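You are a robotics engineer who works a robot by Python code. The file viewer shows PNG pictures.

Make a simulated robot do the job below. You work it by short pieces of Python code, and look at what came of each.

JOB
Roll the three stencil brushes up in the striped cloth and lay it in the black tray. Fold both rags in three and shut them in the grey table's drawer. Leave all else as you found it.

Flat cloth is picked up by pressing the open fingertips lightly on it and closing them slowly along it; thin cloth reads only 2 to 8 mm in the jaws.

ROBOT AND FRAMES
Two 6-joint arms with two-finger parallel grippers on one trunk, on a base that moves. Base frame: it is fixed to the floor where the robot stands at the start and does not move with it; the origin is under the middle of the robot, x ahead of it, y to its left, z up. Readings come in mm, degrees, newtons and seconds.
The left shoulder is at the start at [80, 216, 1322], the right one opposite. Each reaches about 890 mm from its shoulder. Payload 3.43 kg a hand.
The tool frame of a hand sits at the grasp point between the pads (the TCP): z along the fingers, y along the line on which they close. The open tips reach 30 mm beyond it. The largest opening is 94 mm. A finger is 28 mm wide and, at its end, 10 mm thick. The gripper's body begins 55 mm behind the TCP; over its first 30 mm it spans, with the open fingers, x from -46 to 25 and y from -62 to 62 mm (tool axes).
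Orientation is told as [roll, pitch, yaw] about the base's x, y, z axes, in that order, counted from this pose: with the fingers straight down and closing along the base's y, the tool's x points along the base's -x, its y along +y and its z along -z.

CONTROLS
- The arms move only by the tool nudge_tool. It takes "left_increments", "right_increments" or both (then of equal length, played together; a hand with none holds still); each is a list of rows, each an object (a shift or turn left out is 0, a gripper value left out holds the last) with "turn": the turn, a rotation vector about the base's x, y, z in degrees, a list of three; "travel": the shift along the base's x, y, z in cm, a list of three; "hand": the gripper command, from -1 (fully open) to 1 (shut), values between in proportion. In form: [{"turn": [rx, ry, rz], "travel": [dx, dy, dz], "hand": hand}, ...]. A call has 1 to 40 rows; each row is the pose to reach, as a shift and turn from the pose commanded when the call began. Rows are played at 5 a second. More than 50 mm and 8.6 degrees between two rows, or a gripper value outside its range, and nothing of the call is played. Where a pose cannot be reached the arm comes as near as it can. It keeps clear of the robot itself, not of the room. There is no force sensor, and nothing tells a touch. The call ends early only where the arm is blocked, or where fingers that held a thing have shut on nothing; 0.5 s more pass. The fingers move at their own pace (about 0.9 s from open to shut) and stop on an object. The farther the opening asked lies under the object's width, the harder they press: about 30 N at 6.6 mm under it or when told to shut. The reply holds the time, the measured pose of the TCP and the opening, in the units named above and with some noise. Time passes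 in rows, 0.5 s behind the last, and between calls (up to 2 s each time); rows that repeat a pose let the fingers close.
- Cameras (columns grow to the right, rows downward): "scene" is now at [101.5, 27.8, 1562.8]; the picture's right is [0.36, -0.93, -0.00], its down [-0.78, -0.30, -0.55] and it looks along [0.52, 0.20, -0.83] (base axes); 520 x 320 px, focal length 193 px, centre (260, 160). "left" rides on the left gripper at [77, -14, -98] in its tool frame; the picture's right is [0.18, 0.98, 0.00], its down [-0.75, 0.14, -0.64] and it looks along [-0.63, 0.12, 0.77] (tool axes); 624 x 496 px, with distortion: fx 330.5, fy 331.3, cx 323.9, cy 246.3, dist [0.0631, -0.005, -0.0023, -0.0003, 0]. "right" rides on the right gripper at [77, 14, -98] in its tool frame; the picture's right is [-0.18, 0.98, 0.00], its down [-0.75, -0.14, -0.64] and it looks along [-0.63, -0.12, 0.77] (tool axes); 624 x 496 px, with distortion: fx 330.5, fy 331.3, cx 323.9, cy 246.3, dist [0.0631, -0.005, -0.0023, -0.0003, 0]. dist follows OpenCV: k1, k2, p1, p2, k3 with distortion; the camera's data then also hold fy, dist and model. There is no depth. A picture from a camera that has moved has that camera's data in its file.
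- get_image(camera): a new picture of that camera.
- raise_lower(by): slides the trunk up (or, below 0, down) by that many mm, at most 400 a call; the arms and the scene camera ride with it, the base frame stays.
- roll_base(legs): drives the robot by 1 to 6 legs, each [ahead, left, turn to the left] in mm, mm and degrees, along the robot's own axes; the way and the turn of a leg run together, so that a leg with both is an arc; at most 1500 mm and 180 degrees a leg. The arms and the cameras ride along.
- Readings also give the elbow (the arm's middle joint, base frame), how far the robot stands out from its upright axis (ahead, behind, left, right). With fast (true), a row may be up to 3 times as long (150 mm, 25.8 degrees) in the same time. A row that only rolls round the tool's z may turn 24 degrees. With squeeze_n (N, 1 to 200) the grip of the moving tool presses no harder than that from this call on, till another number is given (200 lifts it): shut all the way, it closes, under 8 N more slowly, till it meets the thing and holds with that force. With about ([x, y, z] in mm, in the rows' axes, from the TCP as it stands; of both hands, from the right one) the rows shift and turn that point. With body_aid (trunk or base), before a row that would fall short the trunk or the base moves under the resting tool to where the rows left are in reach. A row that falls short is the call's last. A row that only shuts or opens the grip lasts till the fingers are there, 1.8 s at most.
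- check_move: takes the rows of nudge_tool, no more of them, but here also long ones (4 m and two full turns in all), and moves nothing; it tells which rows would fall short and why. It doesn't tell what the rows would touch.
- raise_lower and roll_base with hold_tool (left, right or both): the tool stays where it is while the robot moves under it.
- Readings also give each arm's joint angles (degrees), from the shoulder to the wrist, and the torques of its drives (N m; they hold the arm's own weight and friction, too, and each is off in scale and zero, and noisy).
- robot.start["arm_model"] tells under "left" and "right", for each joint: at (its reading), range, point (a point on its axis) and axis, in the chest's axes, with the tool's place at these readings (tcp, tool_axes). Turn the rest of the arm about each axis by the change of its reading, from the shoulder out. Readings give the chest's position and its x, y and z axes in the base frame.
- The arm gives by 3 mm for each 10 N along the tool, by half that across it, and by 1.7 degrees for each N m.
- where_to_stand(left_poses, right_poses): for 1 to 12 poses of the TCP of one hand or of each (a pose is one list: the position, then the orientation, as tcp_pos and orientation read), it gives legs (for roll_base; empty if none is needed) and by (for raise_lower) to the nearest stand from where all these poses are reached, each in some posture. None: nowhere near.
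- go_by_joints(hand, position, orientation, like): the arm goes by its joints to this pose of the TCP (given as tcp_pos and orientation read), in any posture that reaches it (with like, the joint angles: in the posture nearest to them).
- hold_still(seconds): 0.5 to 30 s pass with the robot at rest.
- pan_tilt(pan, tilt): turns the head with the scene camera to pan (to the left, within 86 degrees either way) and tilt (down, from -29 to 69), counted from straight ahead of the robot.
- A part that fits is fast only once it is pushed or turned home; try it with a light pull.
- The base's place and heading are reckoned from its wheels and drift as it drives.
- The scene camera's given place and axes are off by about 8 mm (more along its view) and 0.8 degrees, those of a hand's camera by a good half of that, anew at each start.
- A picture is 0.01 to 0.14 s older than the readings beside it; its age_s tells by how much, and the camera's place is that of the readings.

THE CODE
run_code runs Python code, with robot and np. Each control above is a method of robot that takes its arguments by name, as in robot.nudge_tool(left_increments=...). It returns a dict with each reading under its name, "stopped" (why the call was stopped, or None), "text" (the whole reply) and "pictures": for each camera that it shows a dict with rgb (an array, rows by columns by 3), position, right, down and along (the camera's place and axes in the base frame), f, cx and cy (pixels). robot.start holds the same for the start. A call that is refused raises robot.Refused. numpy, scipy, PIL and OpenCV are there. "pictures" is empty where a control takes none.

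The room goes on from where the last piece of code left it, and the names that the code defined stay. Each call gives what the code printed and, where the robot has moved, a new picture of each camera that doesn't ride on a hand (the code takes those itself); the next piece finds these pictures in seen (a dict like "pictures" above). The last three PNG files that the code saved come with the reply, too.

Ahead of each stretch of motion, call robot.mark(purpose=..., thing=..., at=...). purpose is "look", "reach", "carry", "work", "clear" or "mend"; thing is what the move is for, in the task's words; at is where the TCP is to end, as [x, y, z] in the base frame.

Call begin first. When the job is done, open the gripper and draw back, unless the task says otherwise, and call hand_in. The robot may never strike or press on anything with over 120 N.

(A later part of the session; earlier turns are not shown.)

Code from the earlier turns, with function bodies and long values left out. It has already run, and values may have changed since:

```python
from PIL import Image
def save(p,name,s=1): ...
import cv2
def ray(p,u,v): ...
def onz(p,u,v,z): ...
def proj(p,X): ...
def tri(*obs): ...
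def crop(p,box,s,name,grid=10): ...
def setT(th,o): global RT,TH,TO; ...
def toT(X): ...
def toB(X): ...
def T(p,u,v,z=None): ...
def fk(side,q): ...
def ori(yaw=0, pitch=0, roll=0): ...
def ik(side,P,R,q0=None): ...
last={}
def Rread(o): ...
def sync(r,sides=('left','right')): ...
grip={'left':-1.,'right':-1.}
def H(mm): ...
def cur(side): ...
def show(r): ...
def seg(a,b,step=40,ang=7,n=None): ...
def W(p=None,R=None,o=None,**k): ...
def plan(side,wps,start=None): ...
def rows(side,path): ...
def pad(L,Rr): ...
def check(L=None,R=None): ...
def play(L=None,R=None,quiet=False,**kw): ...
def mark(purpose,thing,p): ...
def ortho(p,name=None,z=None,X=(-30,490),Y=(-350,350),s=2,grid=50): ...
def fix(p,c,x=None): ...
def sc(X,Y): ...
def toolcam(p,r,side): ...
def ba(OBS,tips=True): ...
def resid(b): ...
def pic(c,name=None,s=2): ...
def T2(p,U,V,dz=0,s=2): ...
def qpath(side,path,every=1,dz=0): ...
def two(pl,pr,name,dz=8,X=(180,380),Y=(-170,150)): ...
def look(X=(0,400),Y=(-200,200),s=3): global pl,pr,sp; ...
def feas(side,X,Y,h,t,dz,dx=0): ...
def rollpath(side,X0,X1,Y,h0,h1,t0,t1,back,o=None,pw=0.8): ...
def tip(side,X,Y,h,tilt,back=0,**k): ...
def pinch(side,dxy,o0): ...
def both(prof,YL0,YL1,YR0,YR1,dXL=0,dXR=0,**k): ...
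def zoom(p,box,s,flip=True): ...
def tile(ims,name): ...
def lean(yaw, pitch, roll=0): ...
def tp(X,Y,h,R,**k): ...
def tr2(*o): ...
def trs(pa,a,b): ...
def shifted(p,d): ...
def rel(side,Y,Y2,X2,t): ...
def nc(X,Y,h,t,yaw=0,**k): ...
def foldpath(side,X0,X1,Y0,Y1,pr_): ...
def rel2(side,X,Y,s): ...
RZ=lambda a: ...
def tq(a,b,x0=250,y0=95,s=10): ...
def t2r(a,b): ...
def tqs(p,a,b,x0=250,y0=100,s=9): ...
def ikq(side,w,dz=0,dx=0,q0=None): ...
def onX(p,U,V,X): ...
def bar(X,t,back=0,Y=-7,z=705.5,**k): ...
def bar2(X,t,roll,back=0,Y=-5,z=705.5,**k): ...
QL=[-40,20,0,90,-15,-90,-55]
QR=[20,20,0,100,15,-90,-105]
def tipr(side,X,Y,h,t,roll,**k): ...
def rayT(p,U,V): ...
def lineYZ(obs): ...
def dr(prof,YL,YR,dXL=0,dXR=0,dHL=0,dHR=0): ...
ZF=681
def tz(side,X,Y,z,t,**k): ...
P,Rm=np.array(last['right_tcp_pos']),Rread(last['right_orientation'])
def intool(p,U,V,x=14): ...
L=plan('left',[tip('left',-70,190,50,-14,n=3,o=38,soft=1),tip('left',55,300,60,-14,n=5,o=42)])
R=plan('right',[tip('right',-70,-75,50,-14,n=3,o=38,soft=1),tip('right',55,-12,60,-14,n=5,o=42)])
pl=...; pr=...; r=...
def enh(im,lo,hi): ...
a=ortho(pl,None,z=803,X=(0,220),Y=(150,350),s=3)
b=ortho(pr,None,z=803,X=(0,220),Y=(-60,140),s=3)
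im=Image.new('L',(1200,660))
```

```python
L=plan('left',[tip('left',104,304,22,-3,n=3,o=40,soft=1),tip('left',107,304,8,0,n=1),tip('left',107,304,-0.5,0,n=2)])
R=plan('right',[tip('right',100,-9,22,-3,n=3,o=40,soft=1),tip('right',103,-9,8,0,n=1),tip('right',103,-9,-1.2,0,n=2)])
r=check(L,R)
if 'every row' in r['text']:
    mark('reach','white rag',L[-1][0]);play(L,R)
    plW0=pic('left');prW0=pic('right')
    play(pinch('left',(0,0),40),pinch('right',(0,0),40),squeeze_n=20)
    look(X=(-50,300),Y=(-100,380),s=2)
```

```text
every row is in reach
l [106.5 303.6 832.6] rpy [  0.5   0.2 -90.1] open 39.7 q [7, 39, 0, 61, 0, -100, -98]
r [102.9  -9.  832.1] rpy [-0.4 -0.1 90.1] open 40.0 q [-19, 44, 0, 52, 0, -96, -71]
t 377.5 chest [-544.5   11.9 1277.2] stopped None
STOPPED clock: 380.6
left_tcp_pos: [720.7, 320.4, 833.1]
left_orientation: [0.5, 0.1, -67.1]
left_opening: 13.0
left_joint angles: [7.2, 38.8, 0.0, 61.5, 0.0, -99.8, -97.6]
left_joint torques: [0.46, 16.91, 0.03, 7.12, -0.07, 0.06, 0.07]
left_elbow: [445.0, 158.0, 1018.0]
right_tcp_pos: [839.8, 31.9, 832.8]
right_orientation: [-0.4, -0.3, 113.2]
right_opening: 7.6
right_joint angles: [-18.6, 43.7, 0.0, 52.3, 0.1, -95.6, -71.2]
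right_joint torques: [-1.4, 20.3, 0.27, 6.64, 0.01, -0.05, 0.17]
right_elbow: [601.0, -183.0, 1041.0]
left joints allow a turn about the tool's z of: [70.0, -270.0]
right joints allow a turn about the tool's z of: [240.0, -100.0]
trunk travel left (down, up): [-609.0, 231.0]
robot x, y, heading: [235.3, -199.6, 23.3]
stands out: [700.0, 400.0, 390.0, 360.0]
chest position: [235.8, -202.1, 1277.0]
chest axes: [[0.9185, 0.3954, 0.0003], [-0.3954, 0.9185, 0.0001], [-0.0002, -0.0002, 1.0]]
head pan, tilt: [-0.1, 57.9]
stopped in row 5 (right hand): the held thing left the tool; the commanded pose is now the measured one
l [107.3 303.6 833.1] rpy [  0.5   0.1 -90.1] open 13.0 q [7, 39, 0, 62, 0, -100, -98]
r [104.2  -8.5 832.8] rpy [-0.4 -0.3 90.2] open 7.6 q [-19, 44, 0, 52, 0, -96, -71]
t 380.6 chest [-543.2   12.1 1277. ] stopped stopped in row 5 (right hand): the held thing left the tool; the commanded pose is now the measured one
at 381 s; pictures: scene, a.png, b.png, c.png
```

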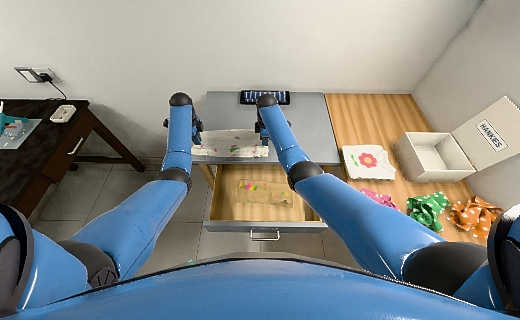

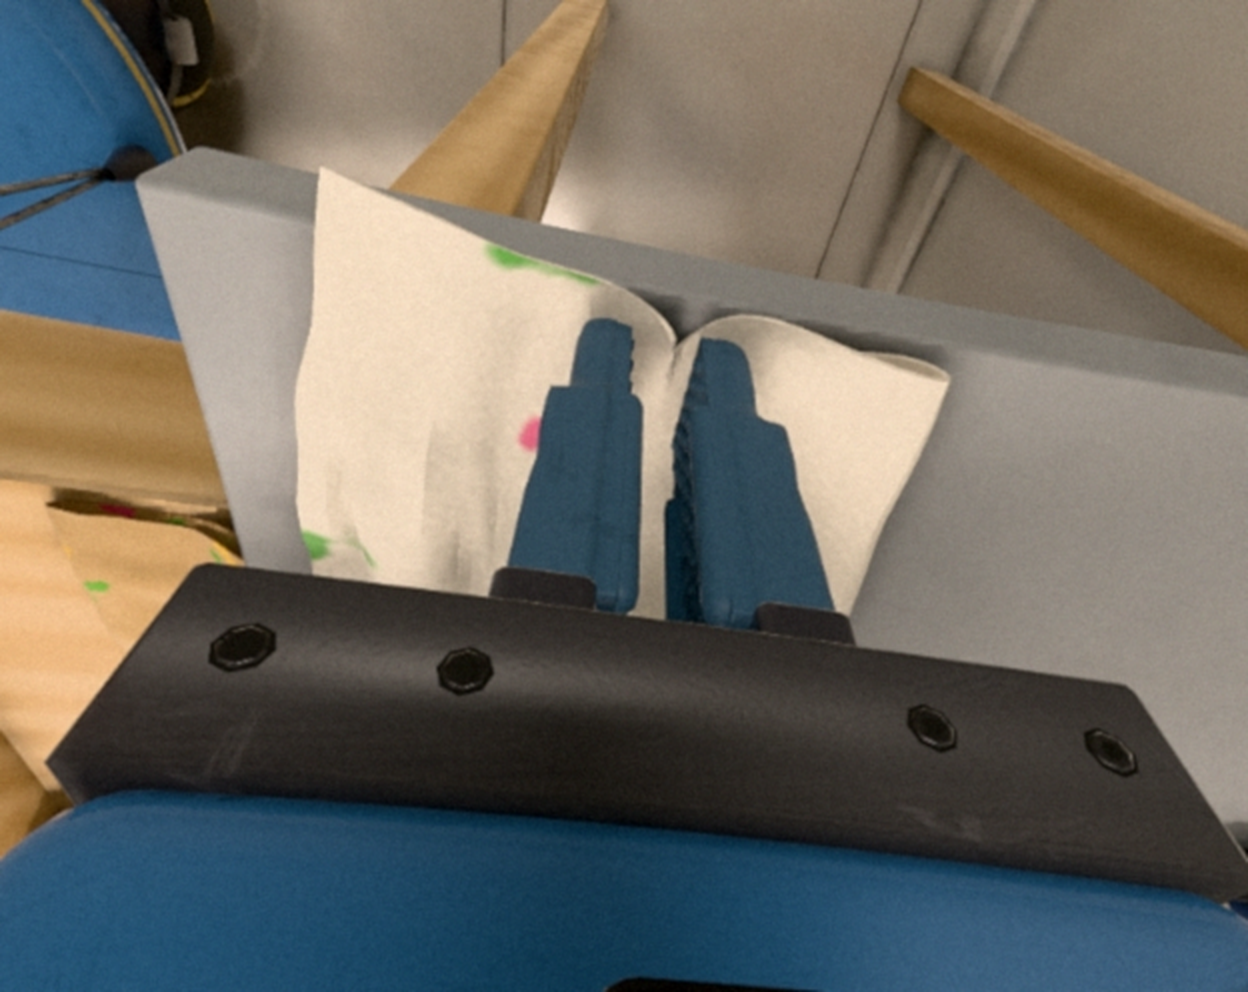

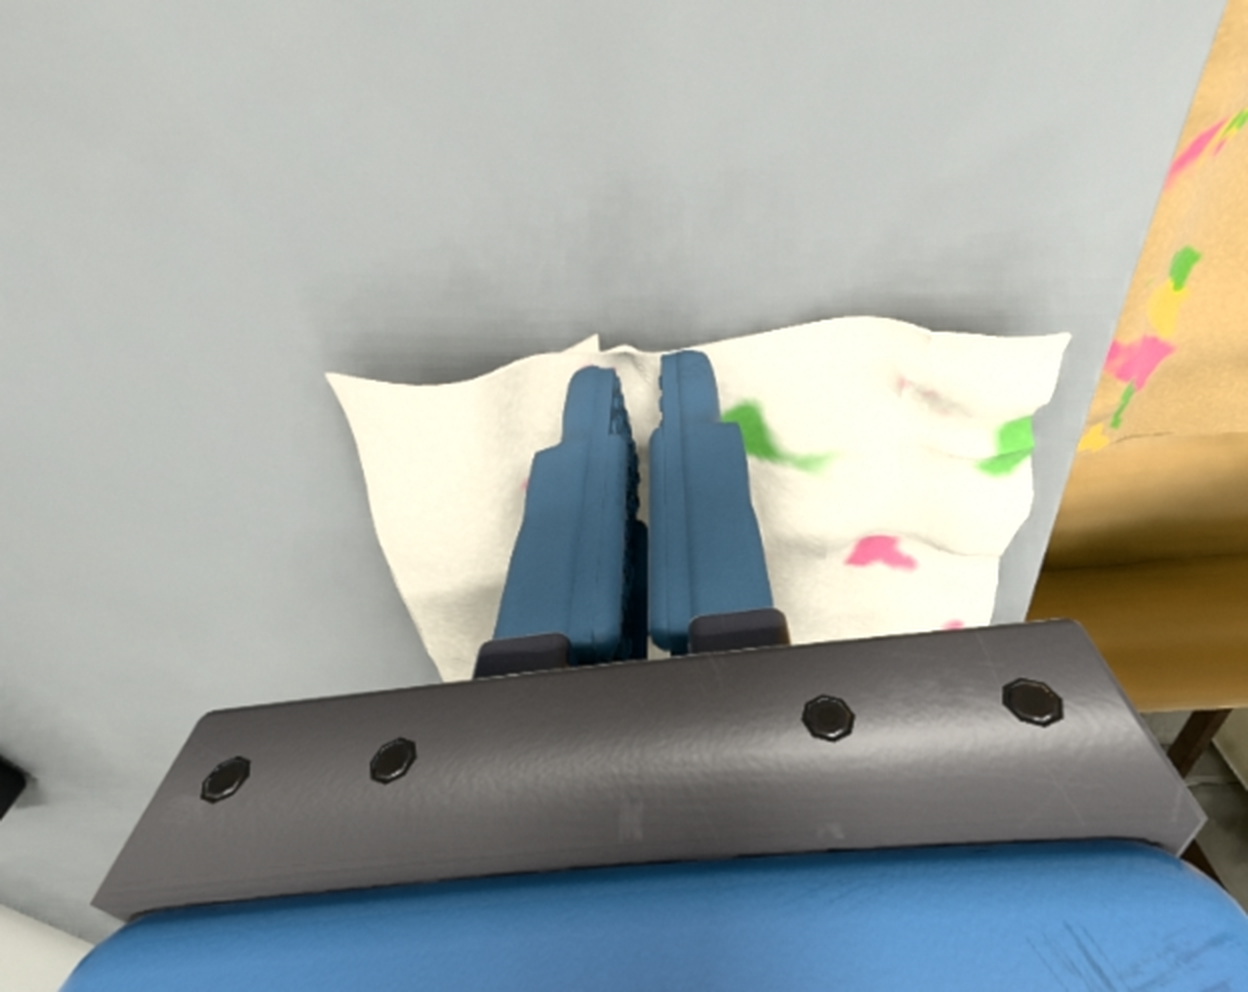

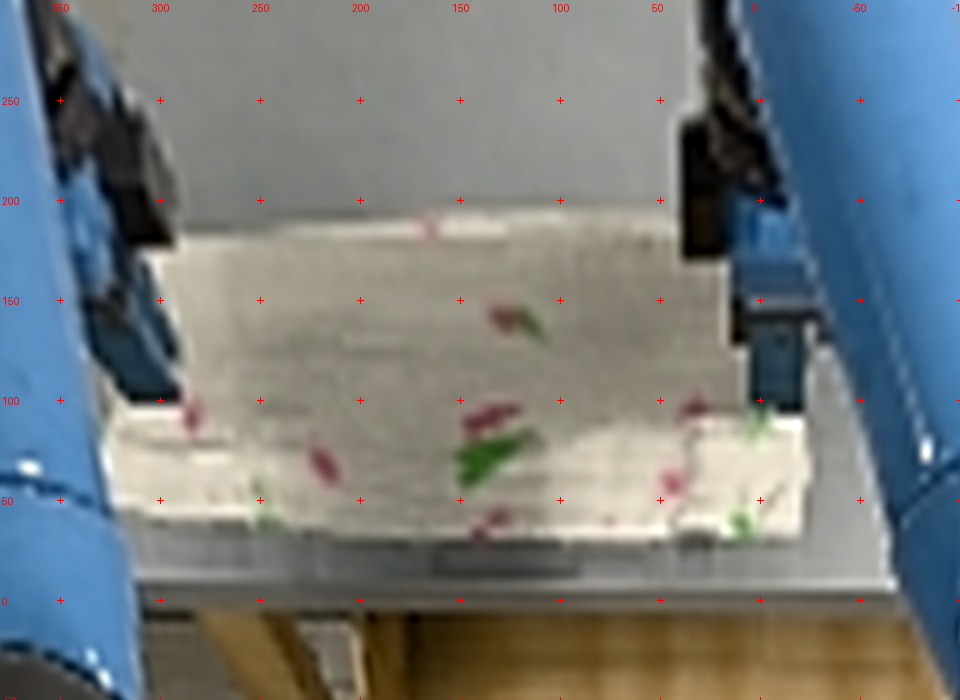

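```python
a=ortho(prW0,None,z=803,X=(0,220),Y=(-60,140),s=3);b=ortho(pr,None,z=803,X=(0,220),Y=(-60,140),s=3)
im=Image.new('RGB',(1200,660));im.paste(a,(0,0));im.paste(b,(600,0));im.save('a.png')
def gam(rgb,lo=150): return np.clip((rgb.astype(float)-lo)/(255-lo)*255,0,255).astype('u1')
im=Image.new('RGB',(1280,800))
im.paste(Image.fromarray(gam(prW0['rgb'][140:240,230:390])).resize((640,400),Image.BICUBIC),(0,0))
im.paste(Image.fromarray(gam(pr['rgb'][140:240,230:390])).resize((640,400),Image.BICUBIC),(640,0))
im.paste(Image.fromarray(gam(plW0['rgb'][120:220,260:420],100)).resize((640,400),Image.BICUBIC),(0,400))
im.paste(Image.fromarray(gam(pl['rgb'][120:220,260:420],100)).resize((640,400),Image.BICUBIC),(640,400))
im.save('b.png')
print(grip,[T2(pr,*q,3) for q in ((327,373),(598,335),(1070,333))],[T2(pl,*q,3) for q in ((950,376),(322,167),(300,400))])
```

```text
{'left': 1.0, 'right': 1.0} [array([169.2, -31.4, 803. ]), array([110.5, -30.5, 803. ]), array([ 17.5, -13.6, 803. ])] [array([168.7, 317.8, 803. ]), array([ 42.6, 334.8, 803. ]), array([ 31.9, 285.4, 803. ])]
at 381 s; pictures: a.png, b.png
```

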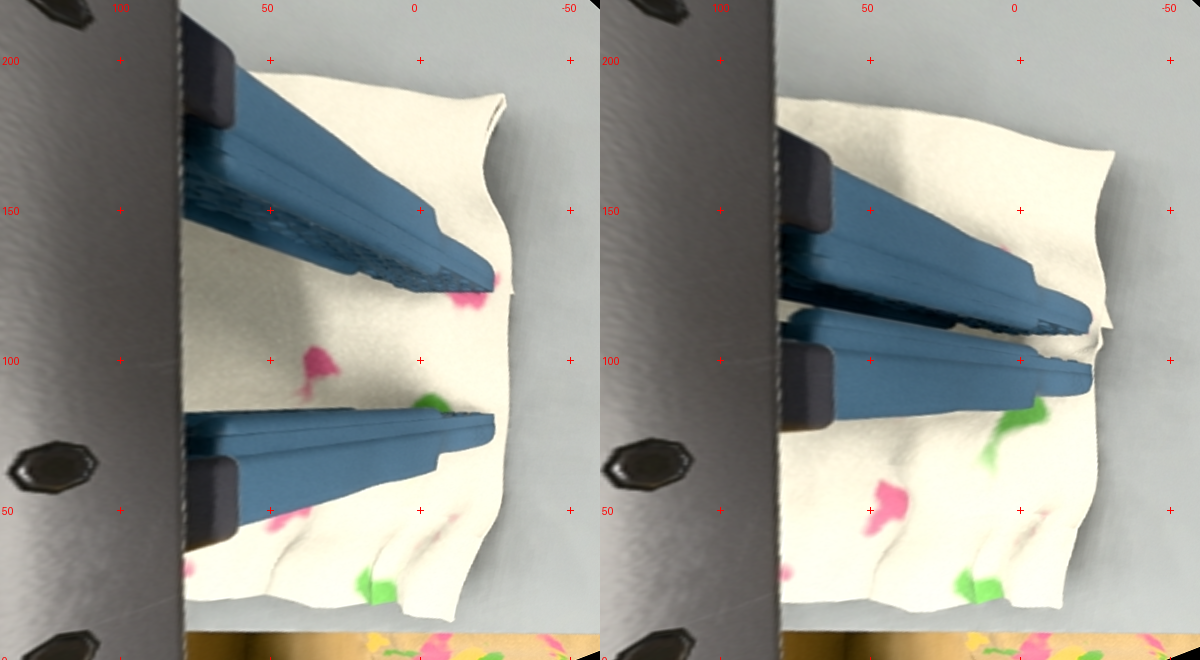

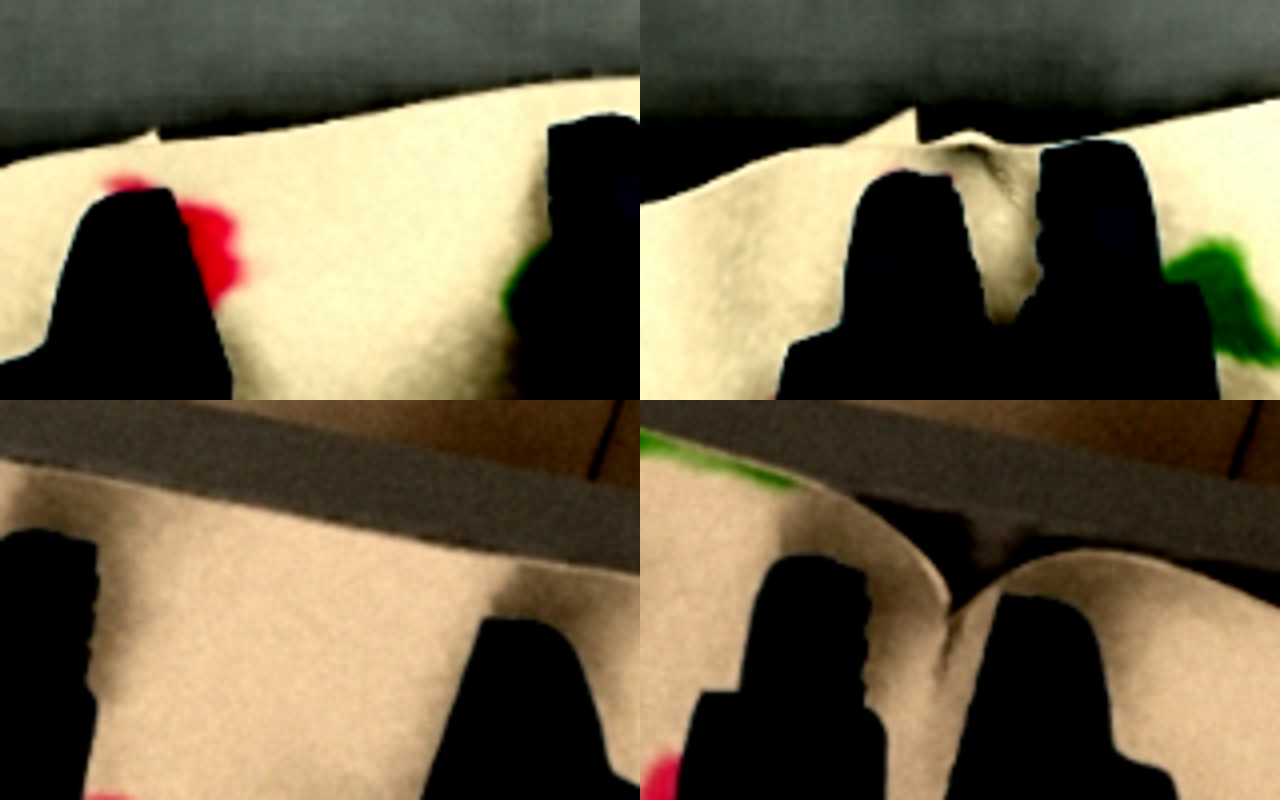

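```python
grip['left']=H(10);grip['right']=H(10)
L=plan('left',[tip('left',107,304,1.5,0,o=0,n=1),W(n=1),W(n=1)])
R=plan('right',[tip('right',103,-9,12,0,o=12,n=1),tip('right',100,-9,18,-1,o=38,n=2)])
mark('mend','white rag',tip('right',100,-9,0,0)['p']);play(L,R,squeeze_n=20)
pl=pic('left','a.png');pr=pic('right','b.png');ortho(pr,'c.png',z=803,X=(0,220),Y=(-60,140),s=4)
```

```text
l [107.8 304.1 833. ] rpy [  0.3   0.  -90.1] open 1.9 q [7, 39, 0, 61, 0, -100, -98]
r [ 99.5  -9.3 846.9] rpy [-1.   0.  90.2] open 38.1 q [-19, 42, 0, 58, 0, -99, -71]
t 382.4 chest [-543.1   12.  1277.2] stopped None
at 382 s; pictures: scene, a.png, b.png, c.png
```

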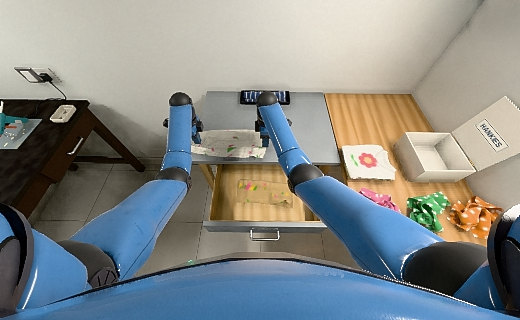

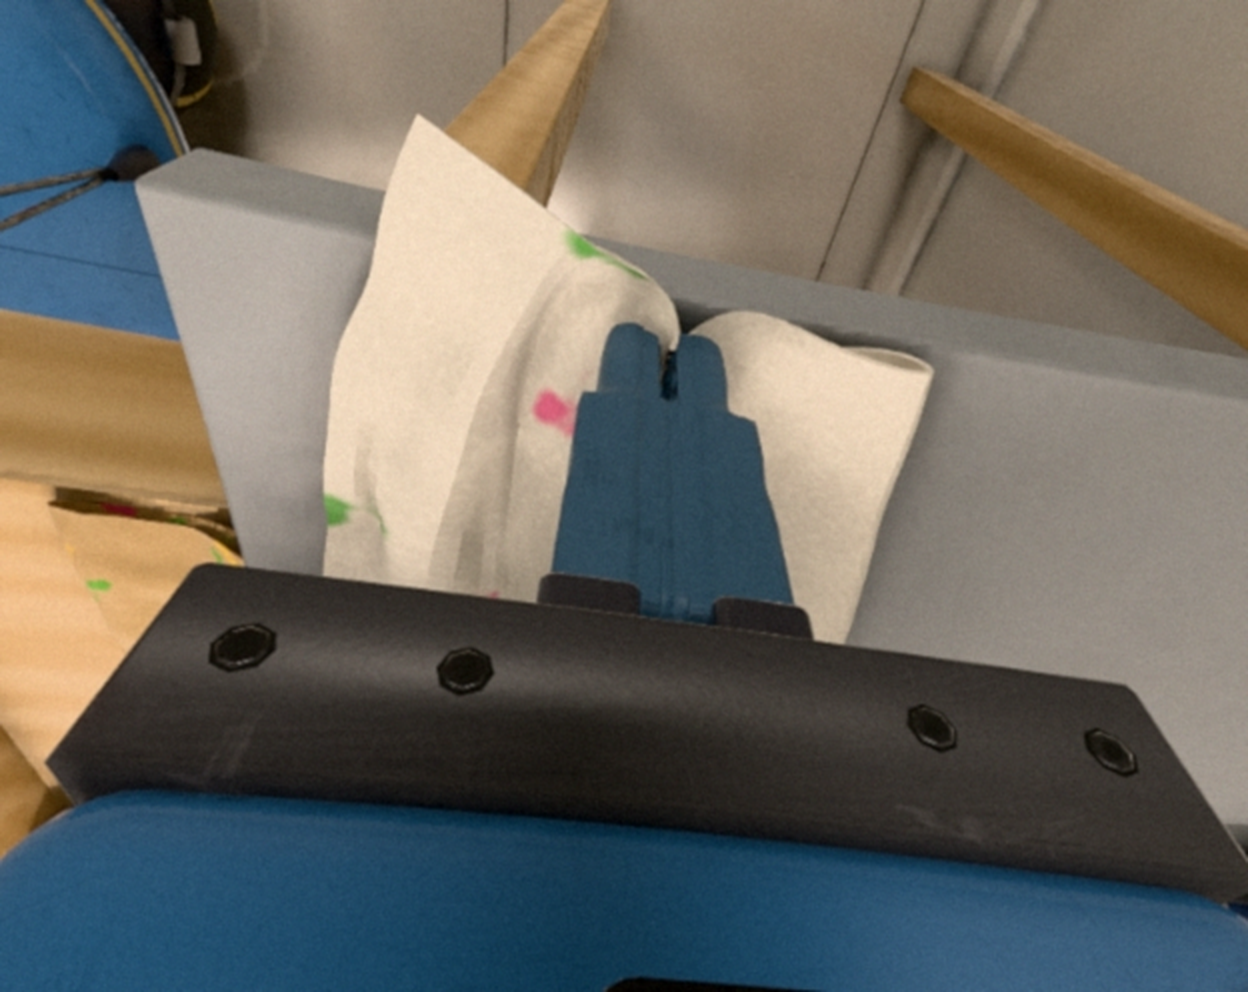

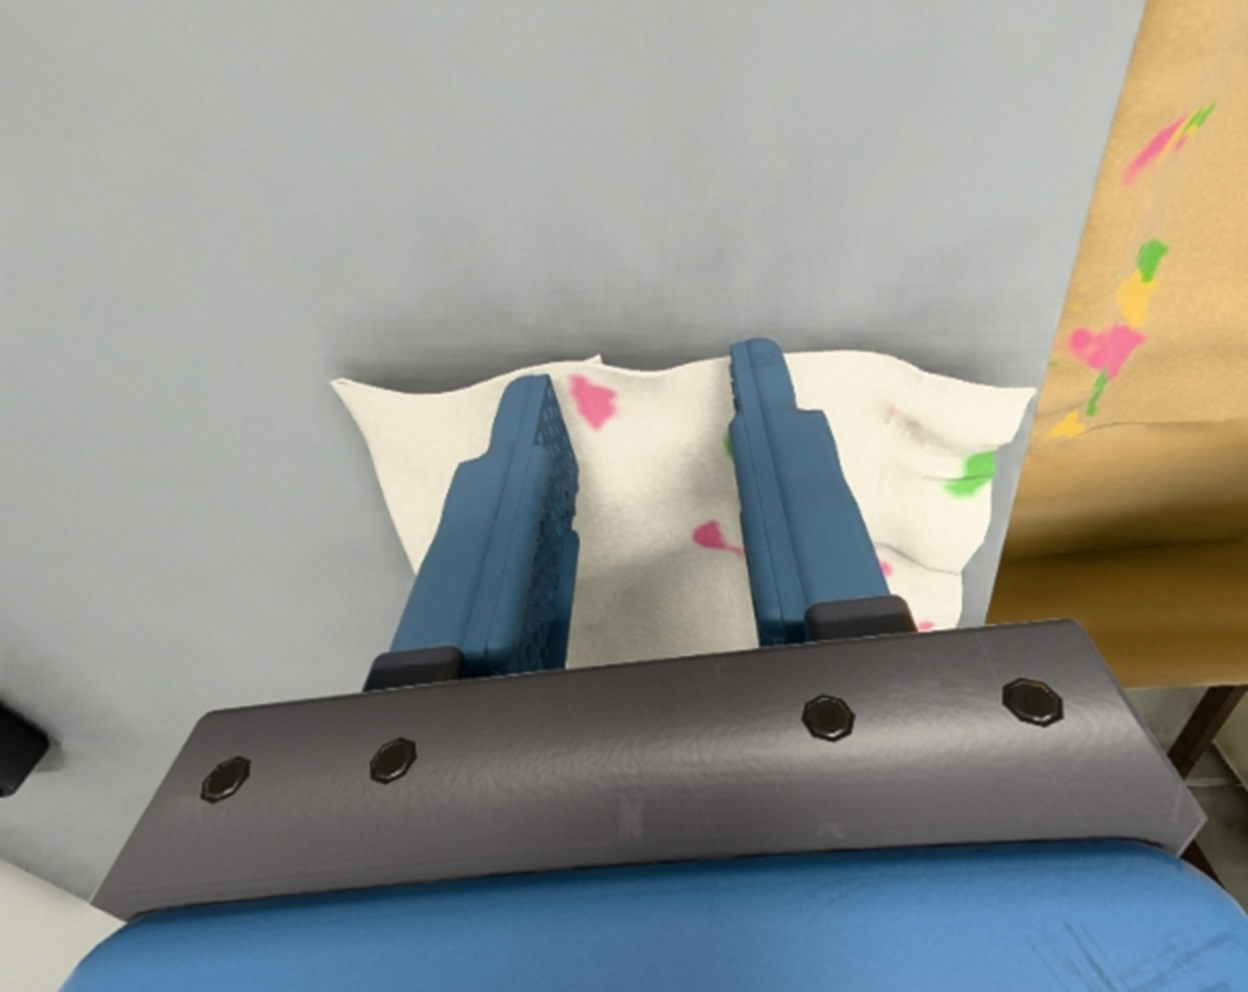

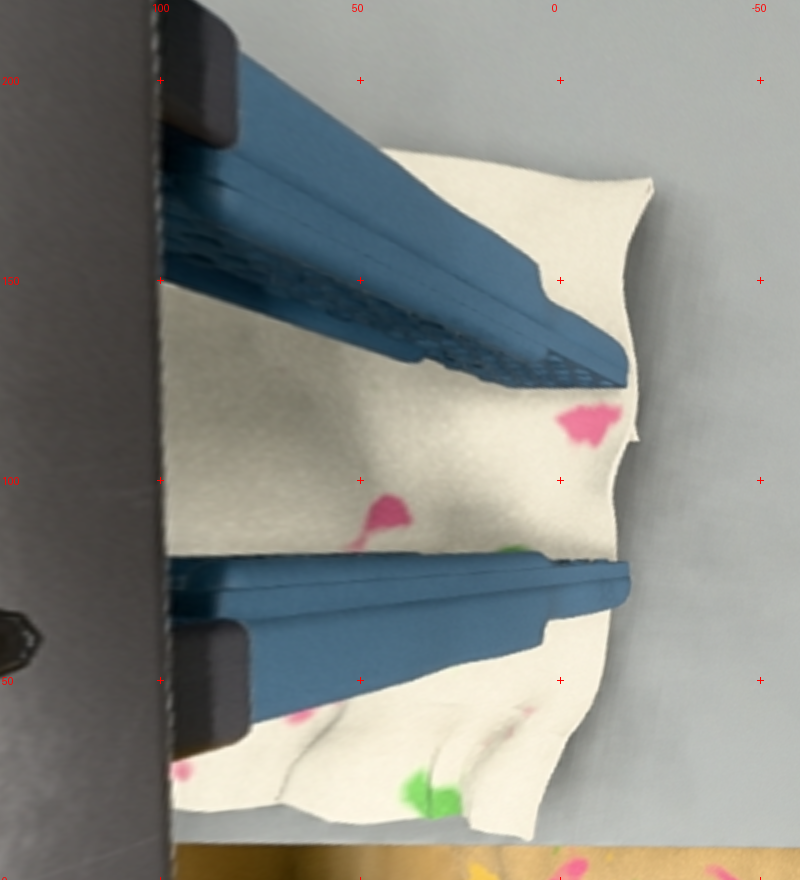

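```python
R=plan('right',[tip('right',94,1,9,-1.5,o=34,n=2),tip('right',93,1,-1.8,-1.5,n=2)])
mark('mend','white rag',R[-1][0]);play(None,R)
prW1=pic('right','a.png')
r=play(None,pinch('right',(0,0),34),squeeze_n=20)
pr=pic('right','b.png')
```

```text
l [107.1 304.2 833.1] rpy [  0.3   0.  -90.1] open 1.9 q [7, 39, 0, 61, 0, -100, -98]
r [ 93.1   1.1 832. ] rpy [-1.7  0.  90.1] open 34.3 q [-20, 41, 0, 56, 0, -96, -70]
t 383.6 chest [-544.2   12.  1277.4] stopped None
l [107.  304.2 833.1] rpy [  0.3   0.  -90.1] open 1.9 q [7, 39, 0, 61, 0, -100, -98]
r [ 93.1   1.6 832.2] rpy [-1.9 -0.1 89.9] open 2.4 q [-20, 41, 0, 57, -1, -96, -70]
t 386.9 chest [-544.1   12.1 1277.2] stopped None
at 387 s; pictures: scene, a.png, b.png
```

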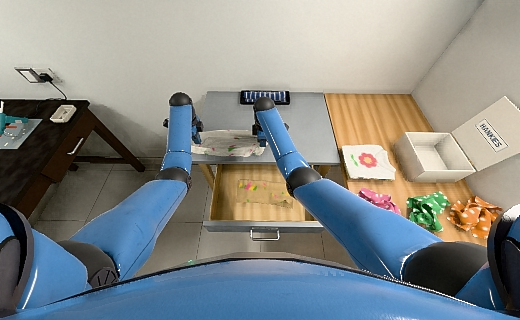

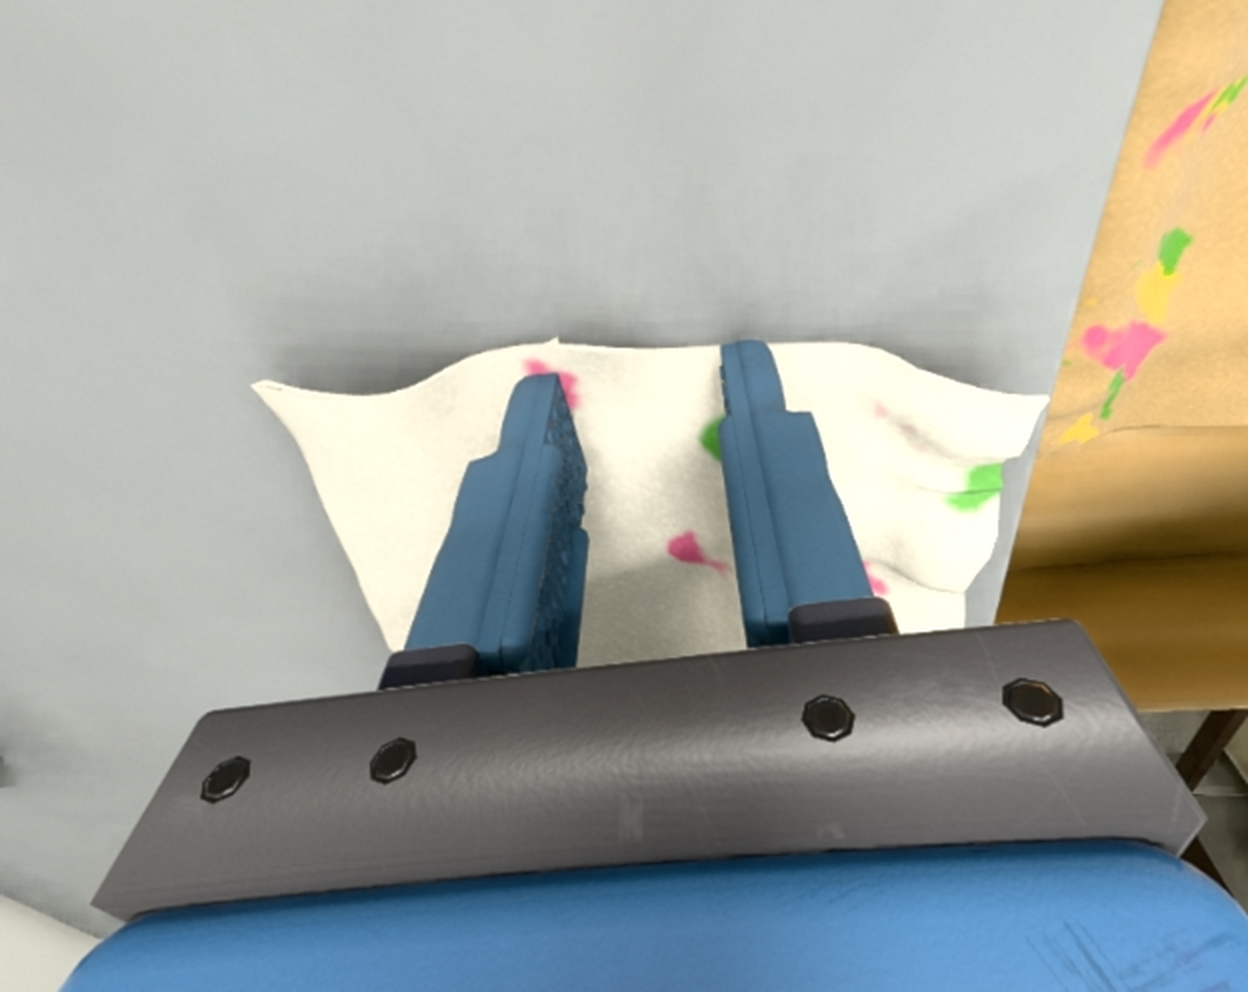

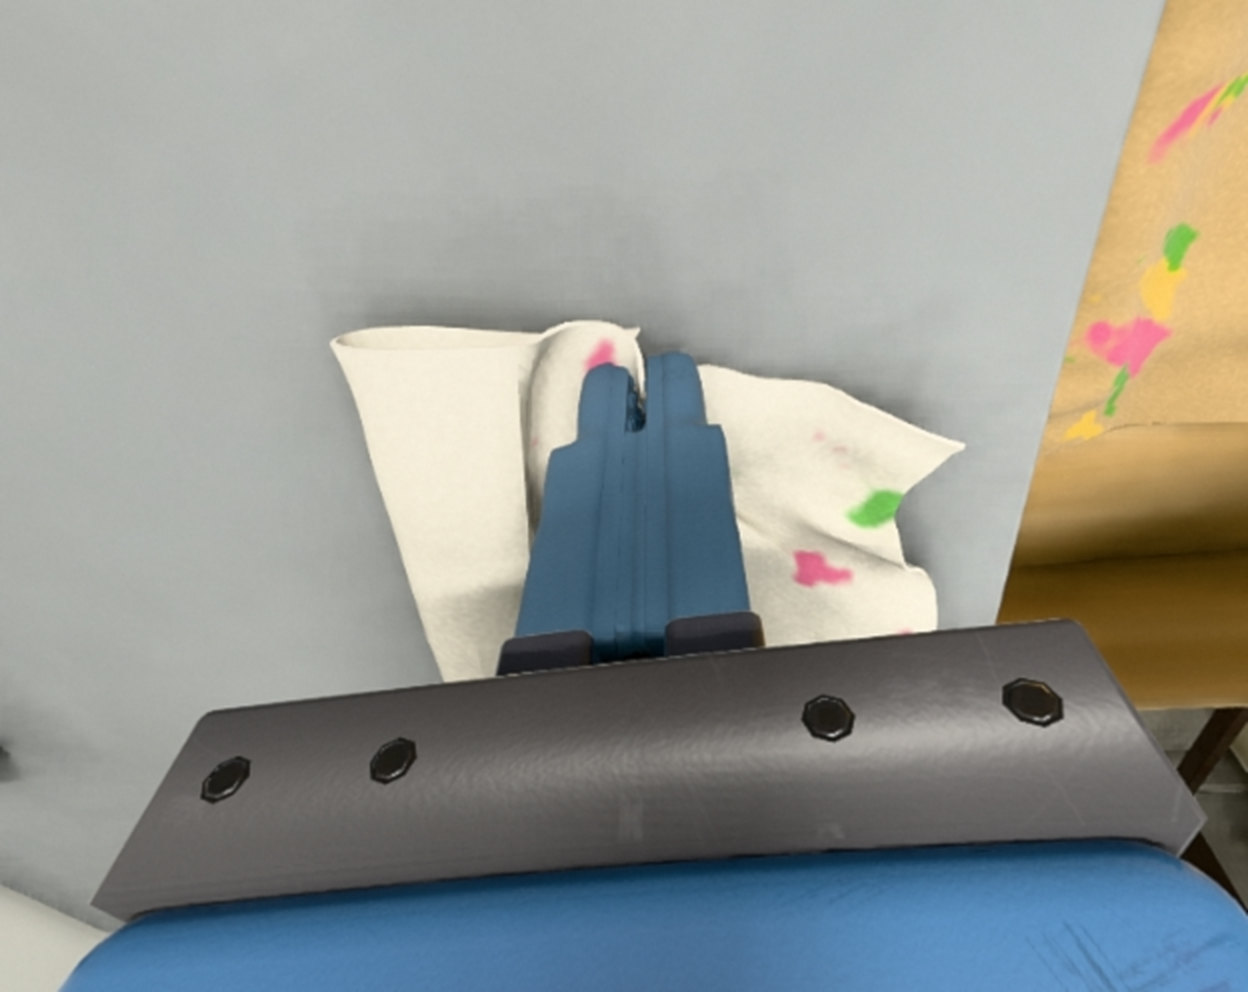

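```python
mark('carry','white rag',cur('left')[0]+[0,0,190])
r=robot.raise_lower(by=190);show(r);sync(r);ch=toT(last['chest position'])
pl=pic('left','a.png');pr=pic('right','b.png');sp=pic('scene')
Image.fromarray(sp['rgb'][110:210,170:310]).resize((1260,900),Image.BICUBIC).save('c.png')
```

```text
l [ 108.   304.8 1019.6] rpy [  0.    0.  -90.1] open 1.9 q [7, 39, 0, 61, 0, -100, -98]
r [  93.1    1.2 1016.2] rpy [-1.4  0.2 89.9] open 2.4 q [-20, 41, 0, 56, -1, -96, -70]
t 389.8 chest [-542.    12.5 1467. ] stopped None
at 391 s; pictures: scene, a.png, b.png, c.png
```

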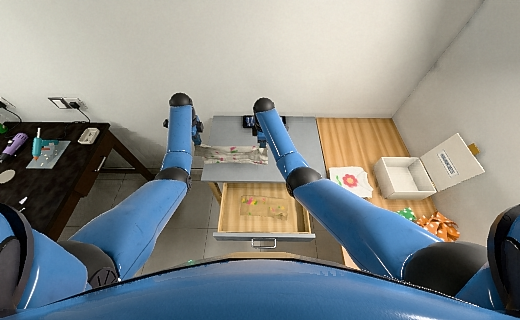

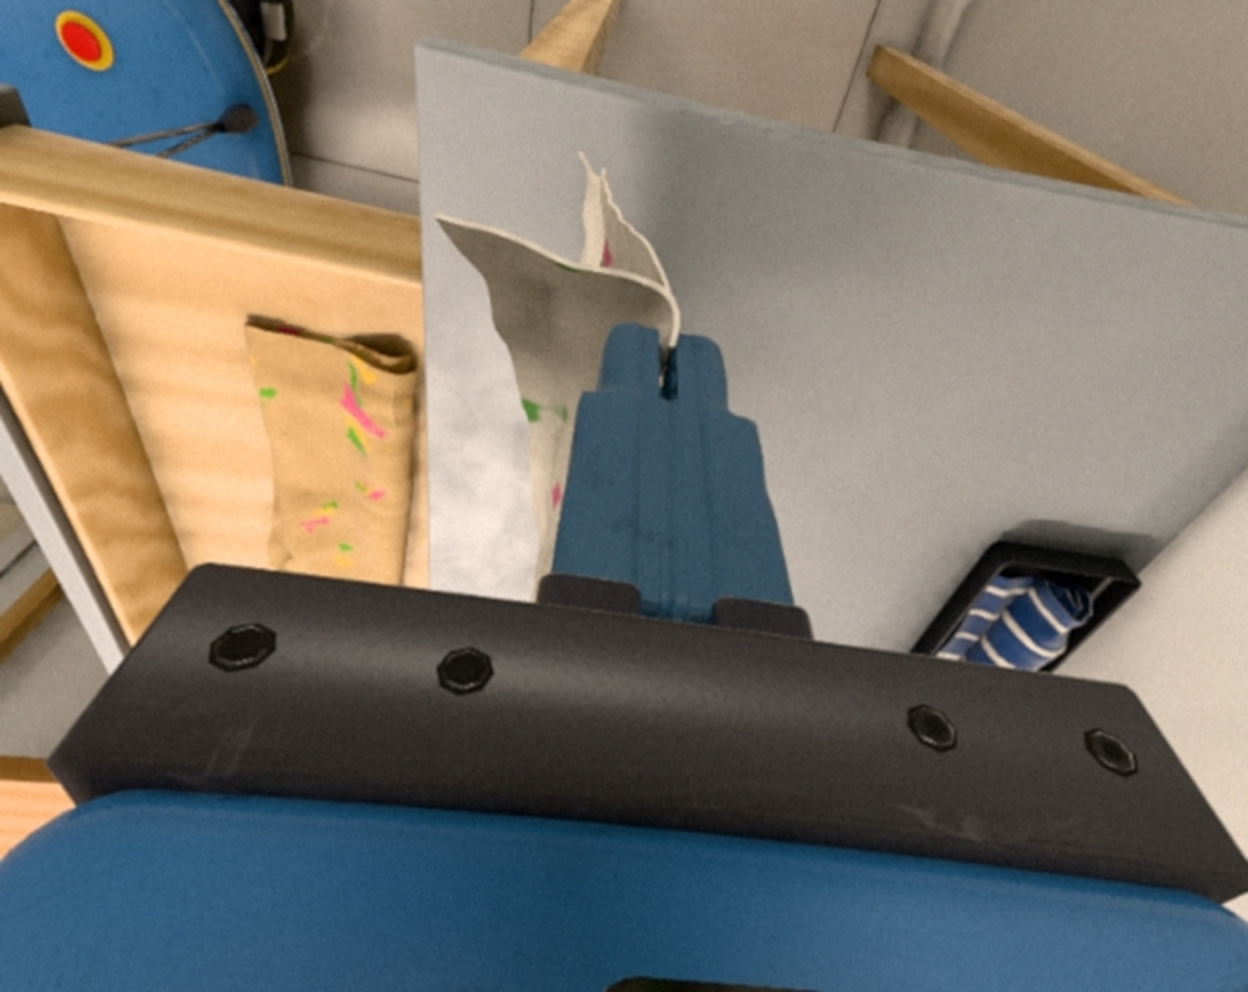

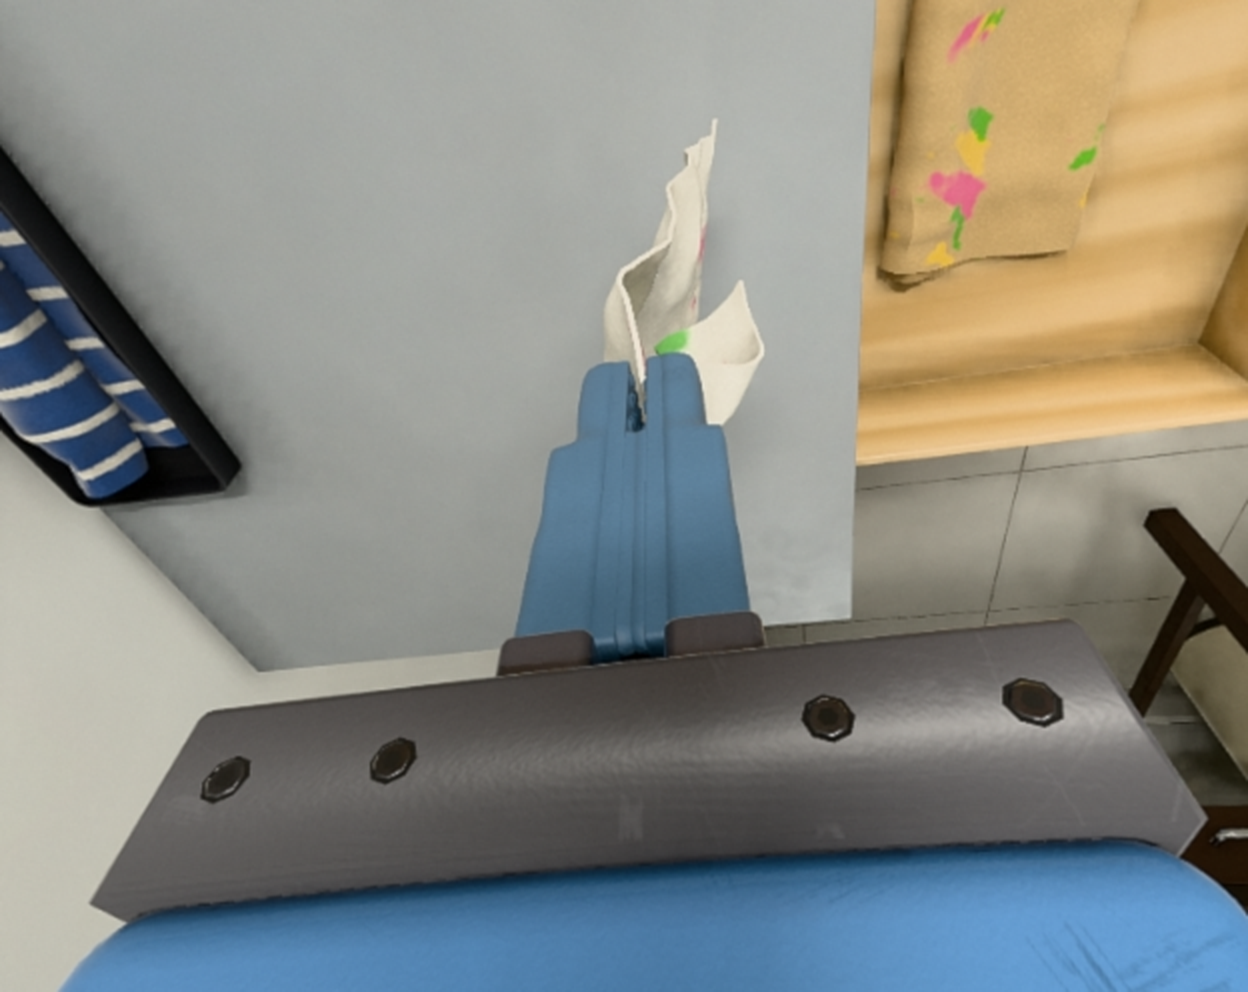

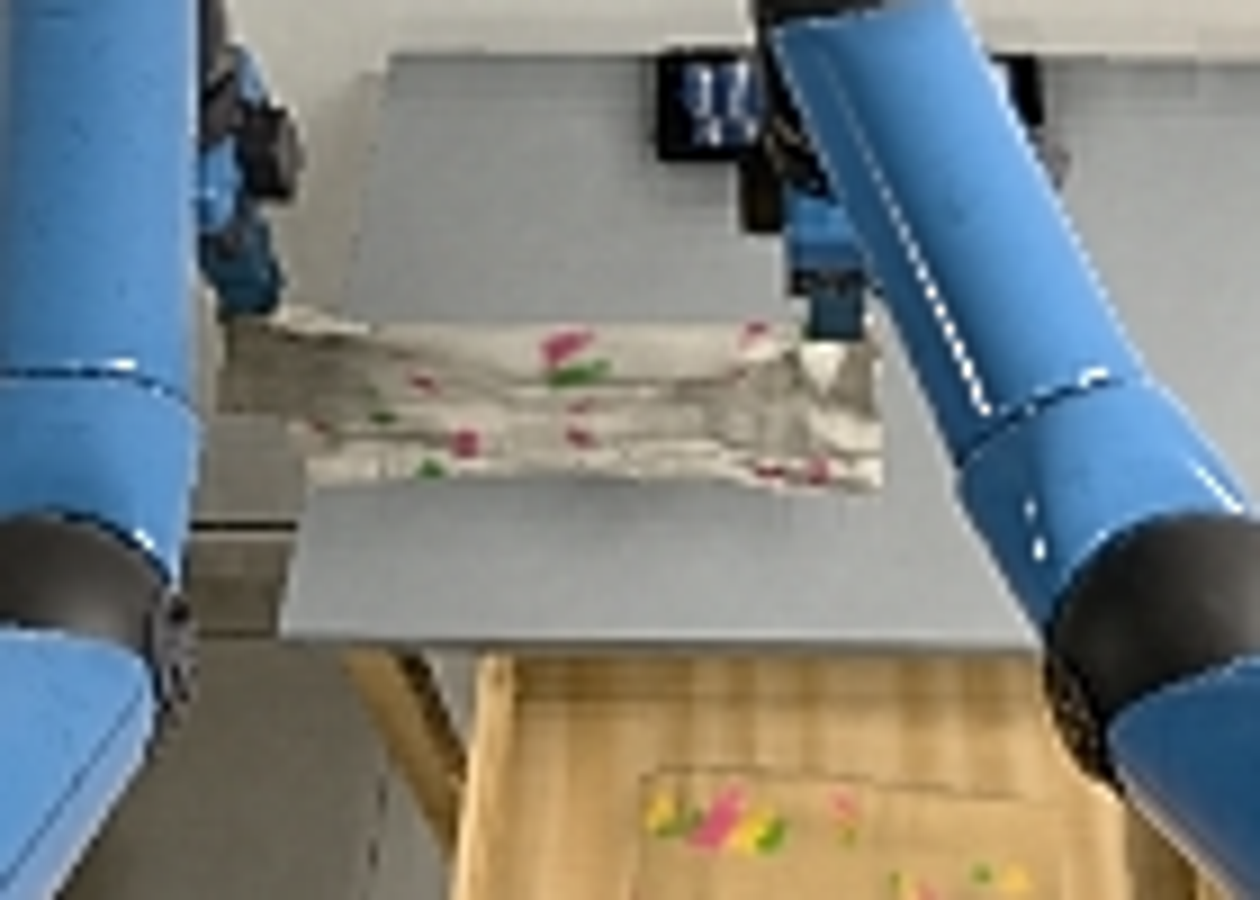

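```python
def S9(x,y): return ((x+.5)/9-.5+170,(y+.5)/9-.5+110)
print('L flap corner',trs(pl,(437,215),S9(214,410)))
print('L hem corner',trs(pl,(581,152),S9(307,487)))
print('L green',trs(pl,(531,410),S9(380,417)))
print('R hem corner',trs(pr,(716,119),S9(881,492)))
print('R flap corner',trs(pr,(741,281),S9(868,425)),trs(pr,(741,281),S9(850,425)))
for z in (825,835,845): print(z,T2(pl,581,152,z-800),T2(pr,716,119,z-800))
for z in (915,925,935,945): print(z,T2(pl,437,215,z-800),T2(pr,741,281,z-800),T2(pr,763,350,z-800))
def onXs(x,y,X):
    u,v=S9(x,y);d=RT.T@ray(sp,u,v);c=toT(sp['position']);return c+d*(X-c[0])/d[0]
for X in (85,100,115): print(X,onXs(580,474,X),onXs(430,480,X),onXs(760,484,X),'top',onXs(580,325,X))
```

```text
L flap corner (array([ 55.3, 321.8, 963.9]), [0.6, 0.6])
L hem corner (array([ 79.9, 309.2, 843.6]), [2.7, 2.7])
L green (array([ 76.3, 248.1, 924. ]), [1.5, 1.5])
R hem corner (array([ 68.8, -26.7, 859.5]), [1.5, 1.5])
R flap corner (array([ 65.4, -11.9, 941.1]), [4.8, 4.8]) (array([ 67.1,  -5.5, 934.2]), [1.1, 1.1])
825 [ 77.1 306.7 825. ] [ 67.3 -20.9 825. ]
835 [ 77.7 309.1 835. ] [ 67.6 -23.  835. ]
845 [ 78.2 311.6 845. ] [ 67.8 -25.1 845. ]
915 [ 43.  304.3 915. ] [ 66.9   3.9 915. ] [ 61.9  28.1 915. ]
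925 [ 45.4 308.  925. ] [ 67.3  -0.5 925. ] [ 62.6  22.6 925. ]
935 [ 47.9 311.7 935. ] [ 67.7  -4.8 935. ] [ 63.2  17.  935. ]
945 [ 50.4 315.3 945. ] [ 68.1  -9.1 945. ] [ 63.9  11.4 945. ]
85 [ 85.  147.8 853.4] [ 85.  235.7 846.5] [ 85.   44.2 842.5] top [ 85.  131.4 998.1]
100 [100.  151.7 828.8] [100.  242.1 821.8] [100.   45.1 817.6] top [100.  134.8 977.7]
115 [115.  155.6 804.3] [115.  248.5 797. ] [115.   46.  792.8] top [115.  138.2 957.3]
at 391 s; pictures: none, as the robot has not moved
```

```python
prof=[(40,250,990,-8,3,.4),(-25,180,975,-13,3,.8),(-42,148,930,-14,2,1),(-45,148,872,-14,3,1)]
L=plan('left',[tz('left',X+7*(1-f),Y,z,t,n=n,soft=1) for X,Y,z,t,n,f in prof])
R=plan('right',[tz('right',X-7*(1-f),Y-304-6*f,z-1,t,n=n,soft=1) for X,Y,z,t,n,f in prof])
r=check(L,R)
if 'every row' in r['text']:
    mark('carry','white rag',L[-1][0]);play(L,R)
    pl=pic('left','a.png');pr=pic('right','b.png');sp=pic('scene')
    Image.fromarray(sp['rgb'][140:250,190:340]).resize((1200,880),Image.BICUBIC).save('c.png')
```

```text
every row is in reach
l [-53.6 146.9 902.2] rpy [ 14.    0.2 -89.9] open 1.9 q [-13, 2, 0, 94, -3, -82, -77]
r [ -53.1 -162.5  900.5] rpy [-13.8  -0.3  90.1] open 2.4 q [-6, 1, 0, 95, -1, -82, -84]
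t 393.7 chest [-542.9   12.1 1467.1] stopped None
at 395 s; pictures: scene, a.png, b.png, c.png
```

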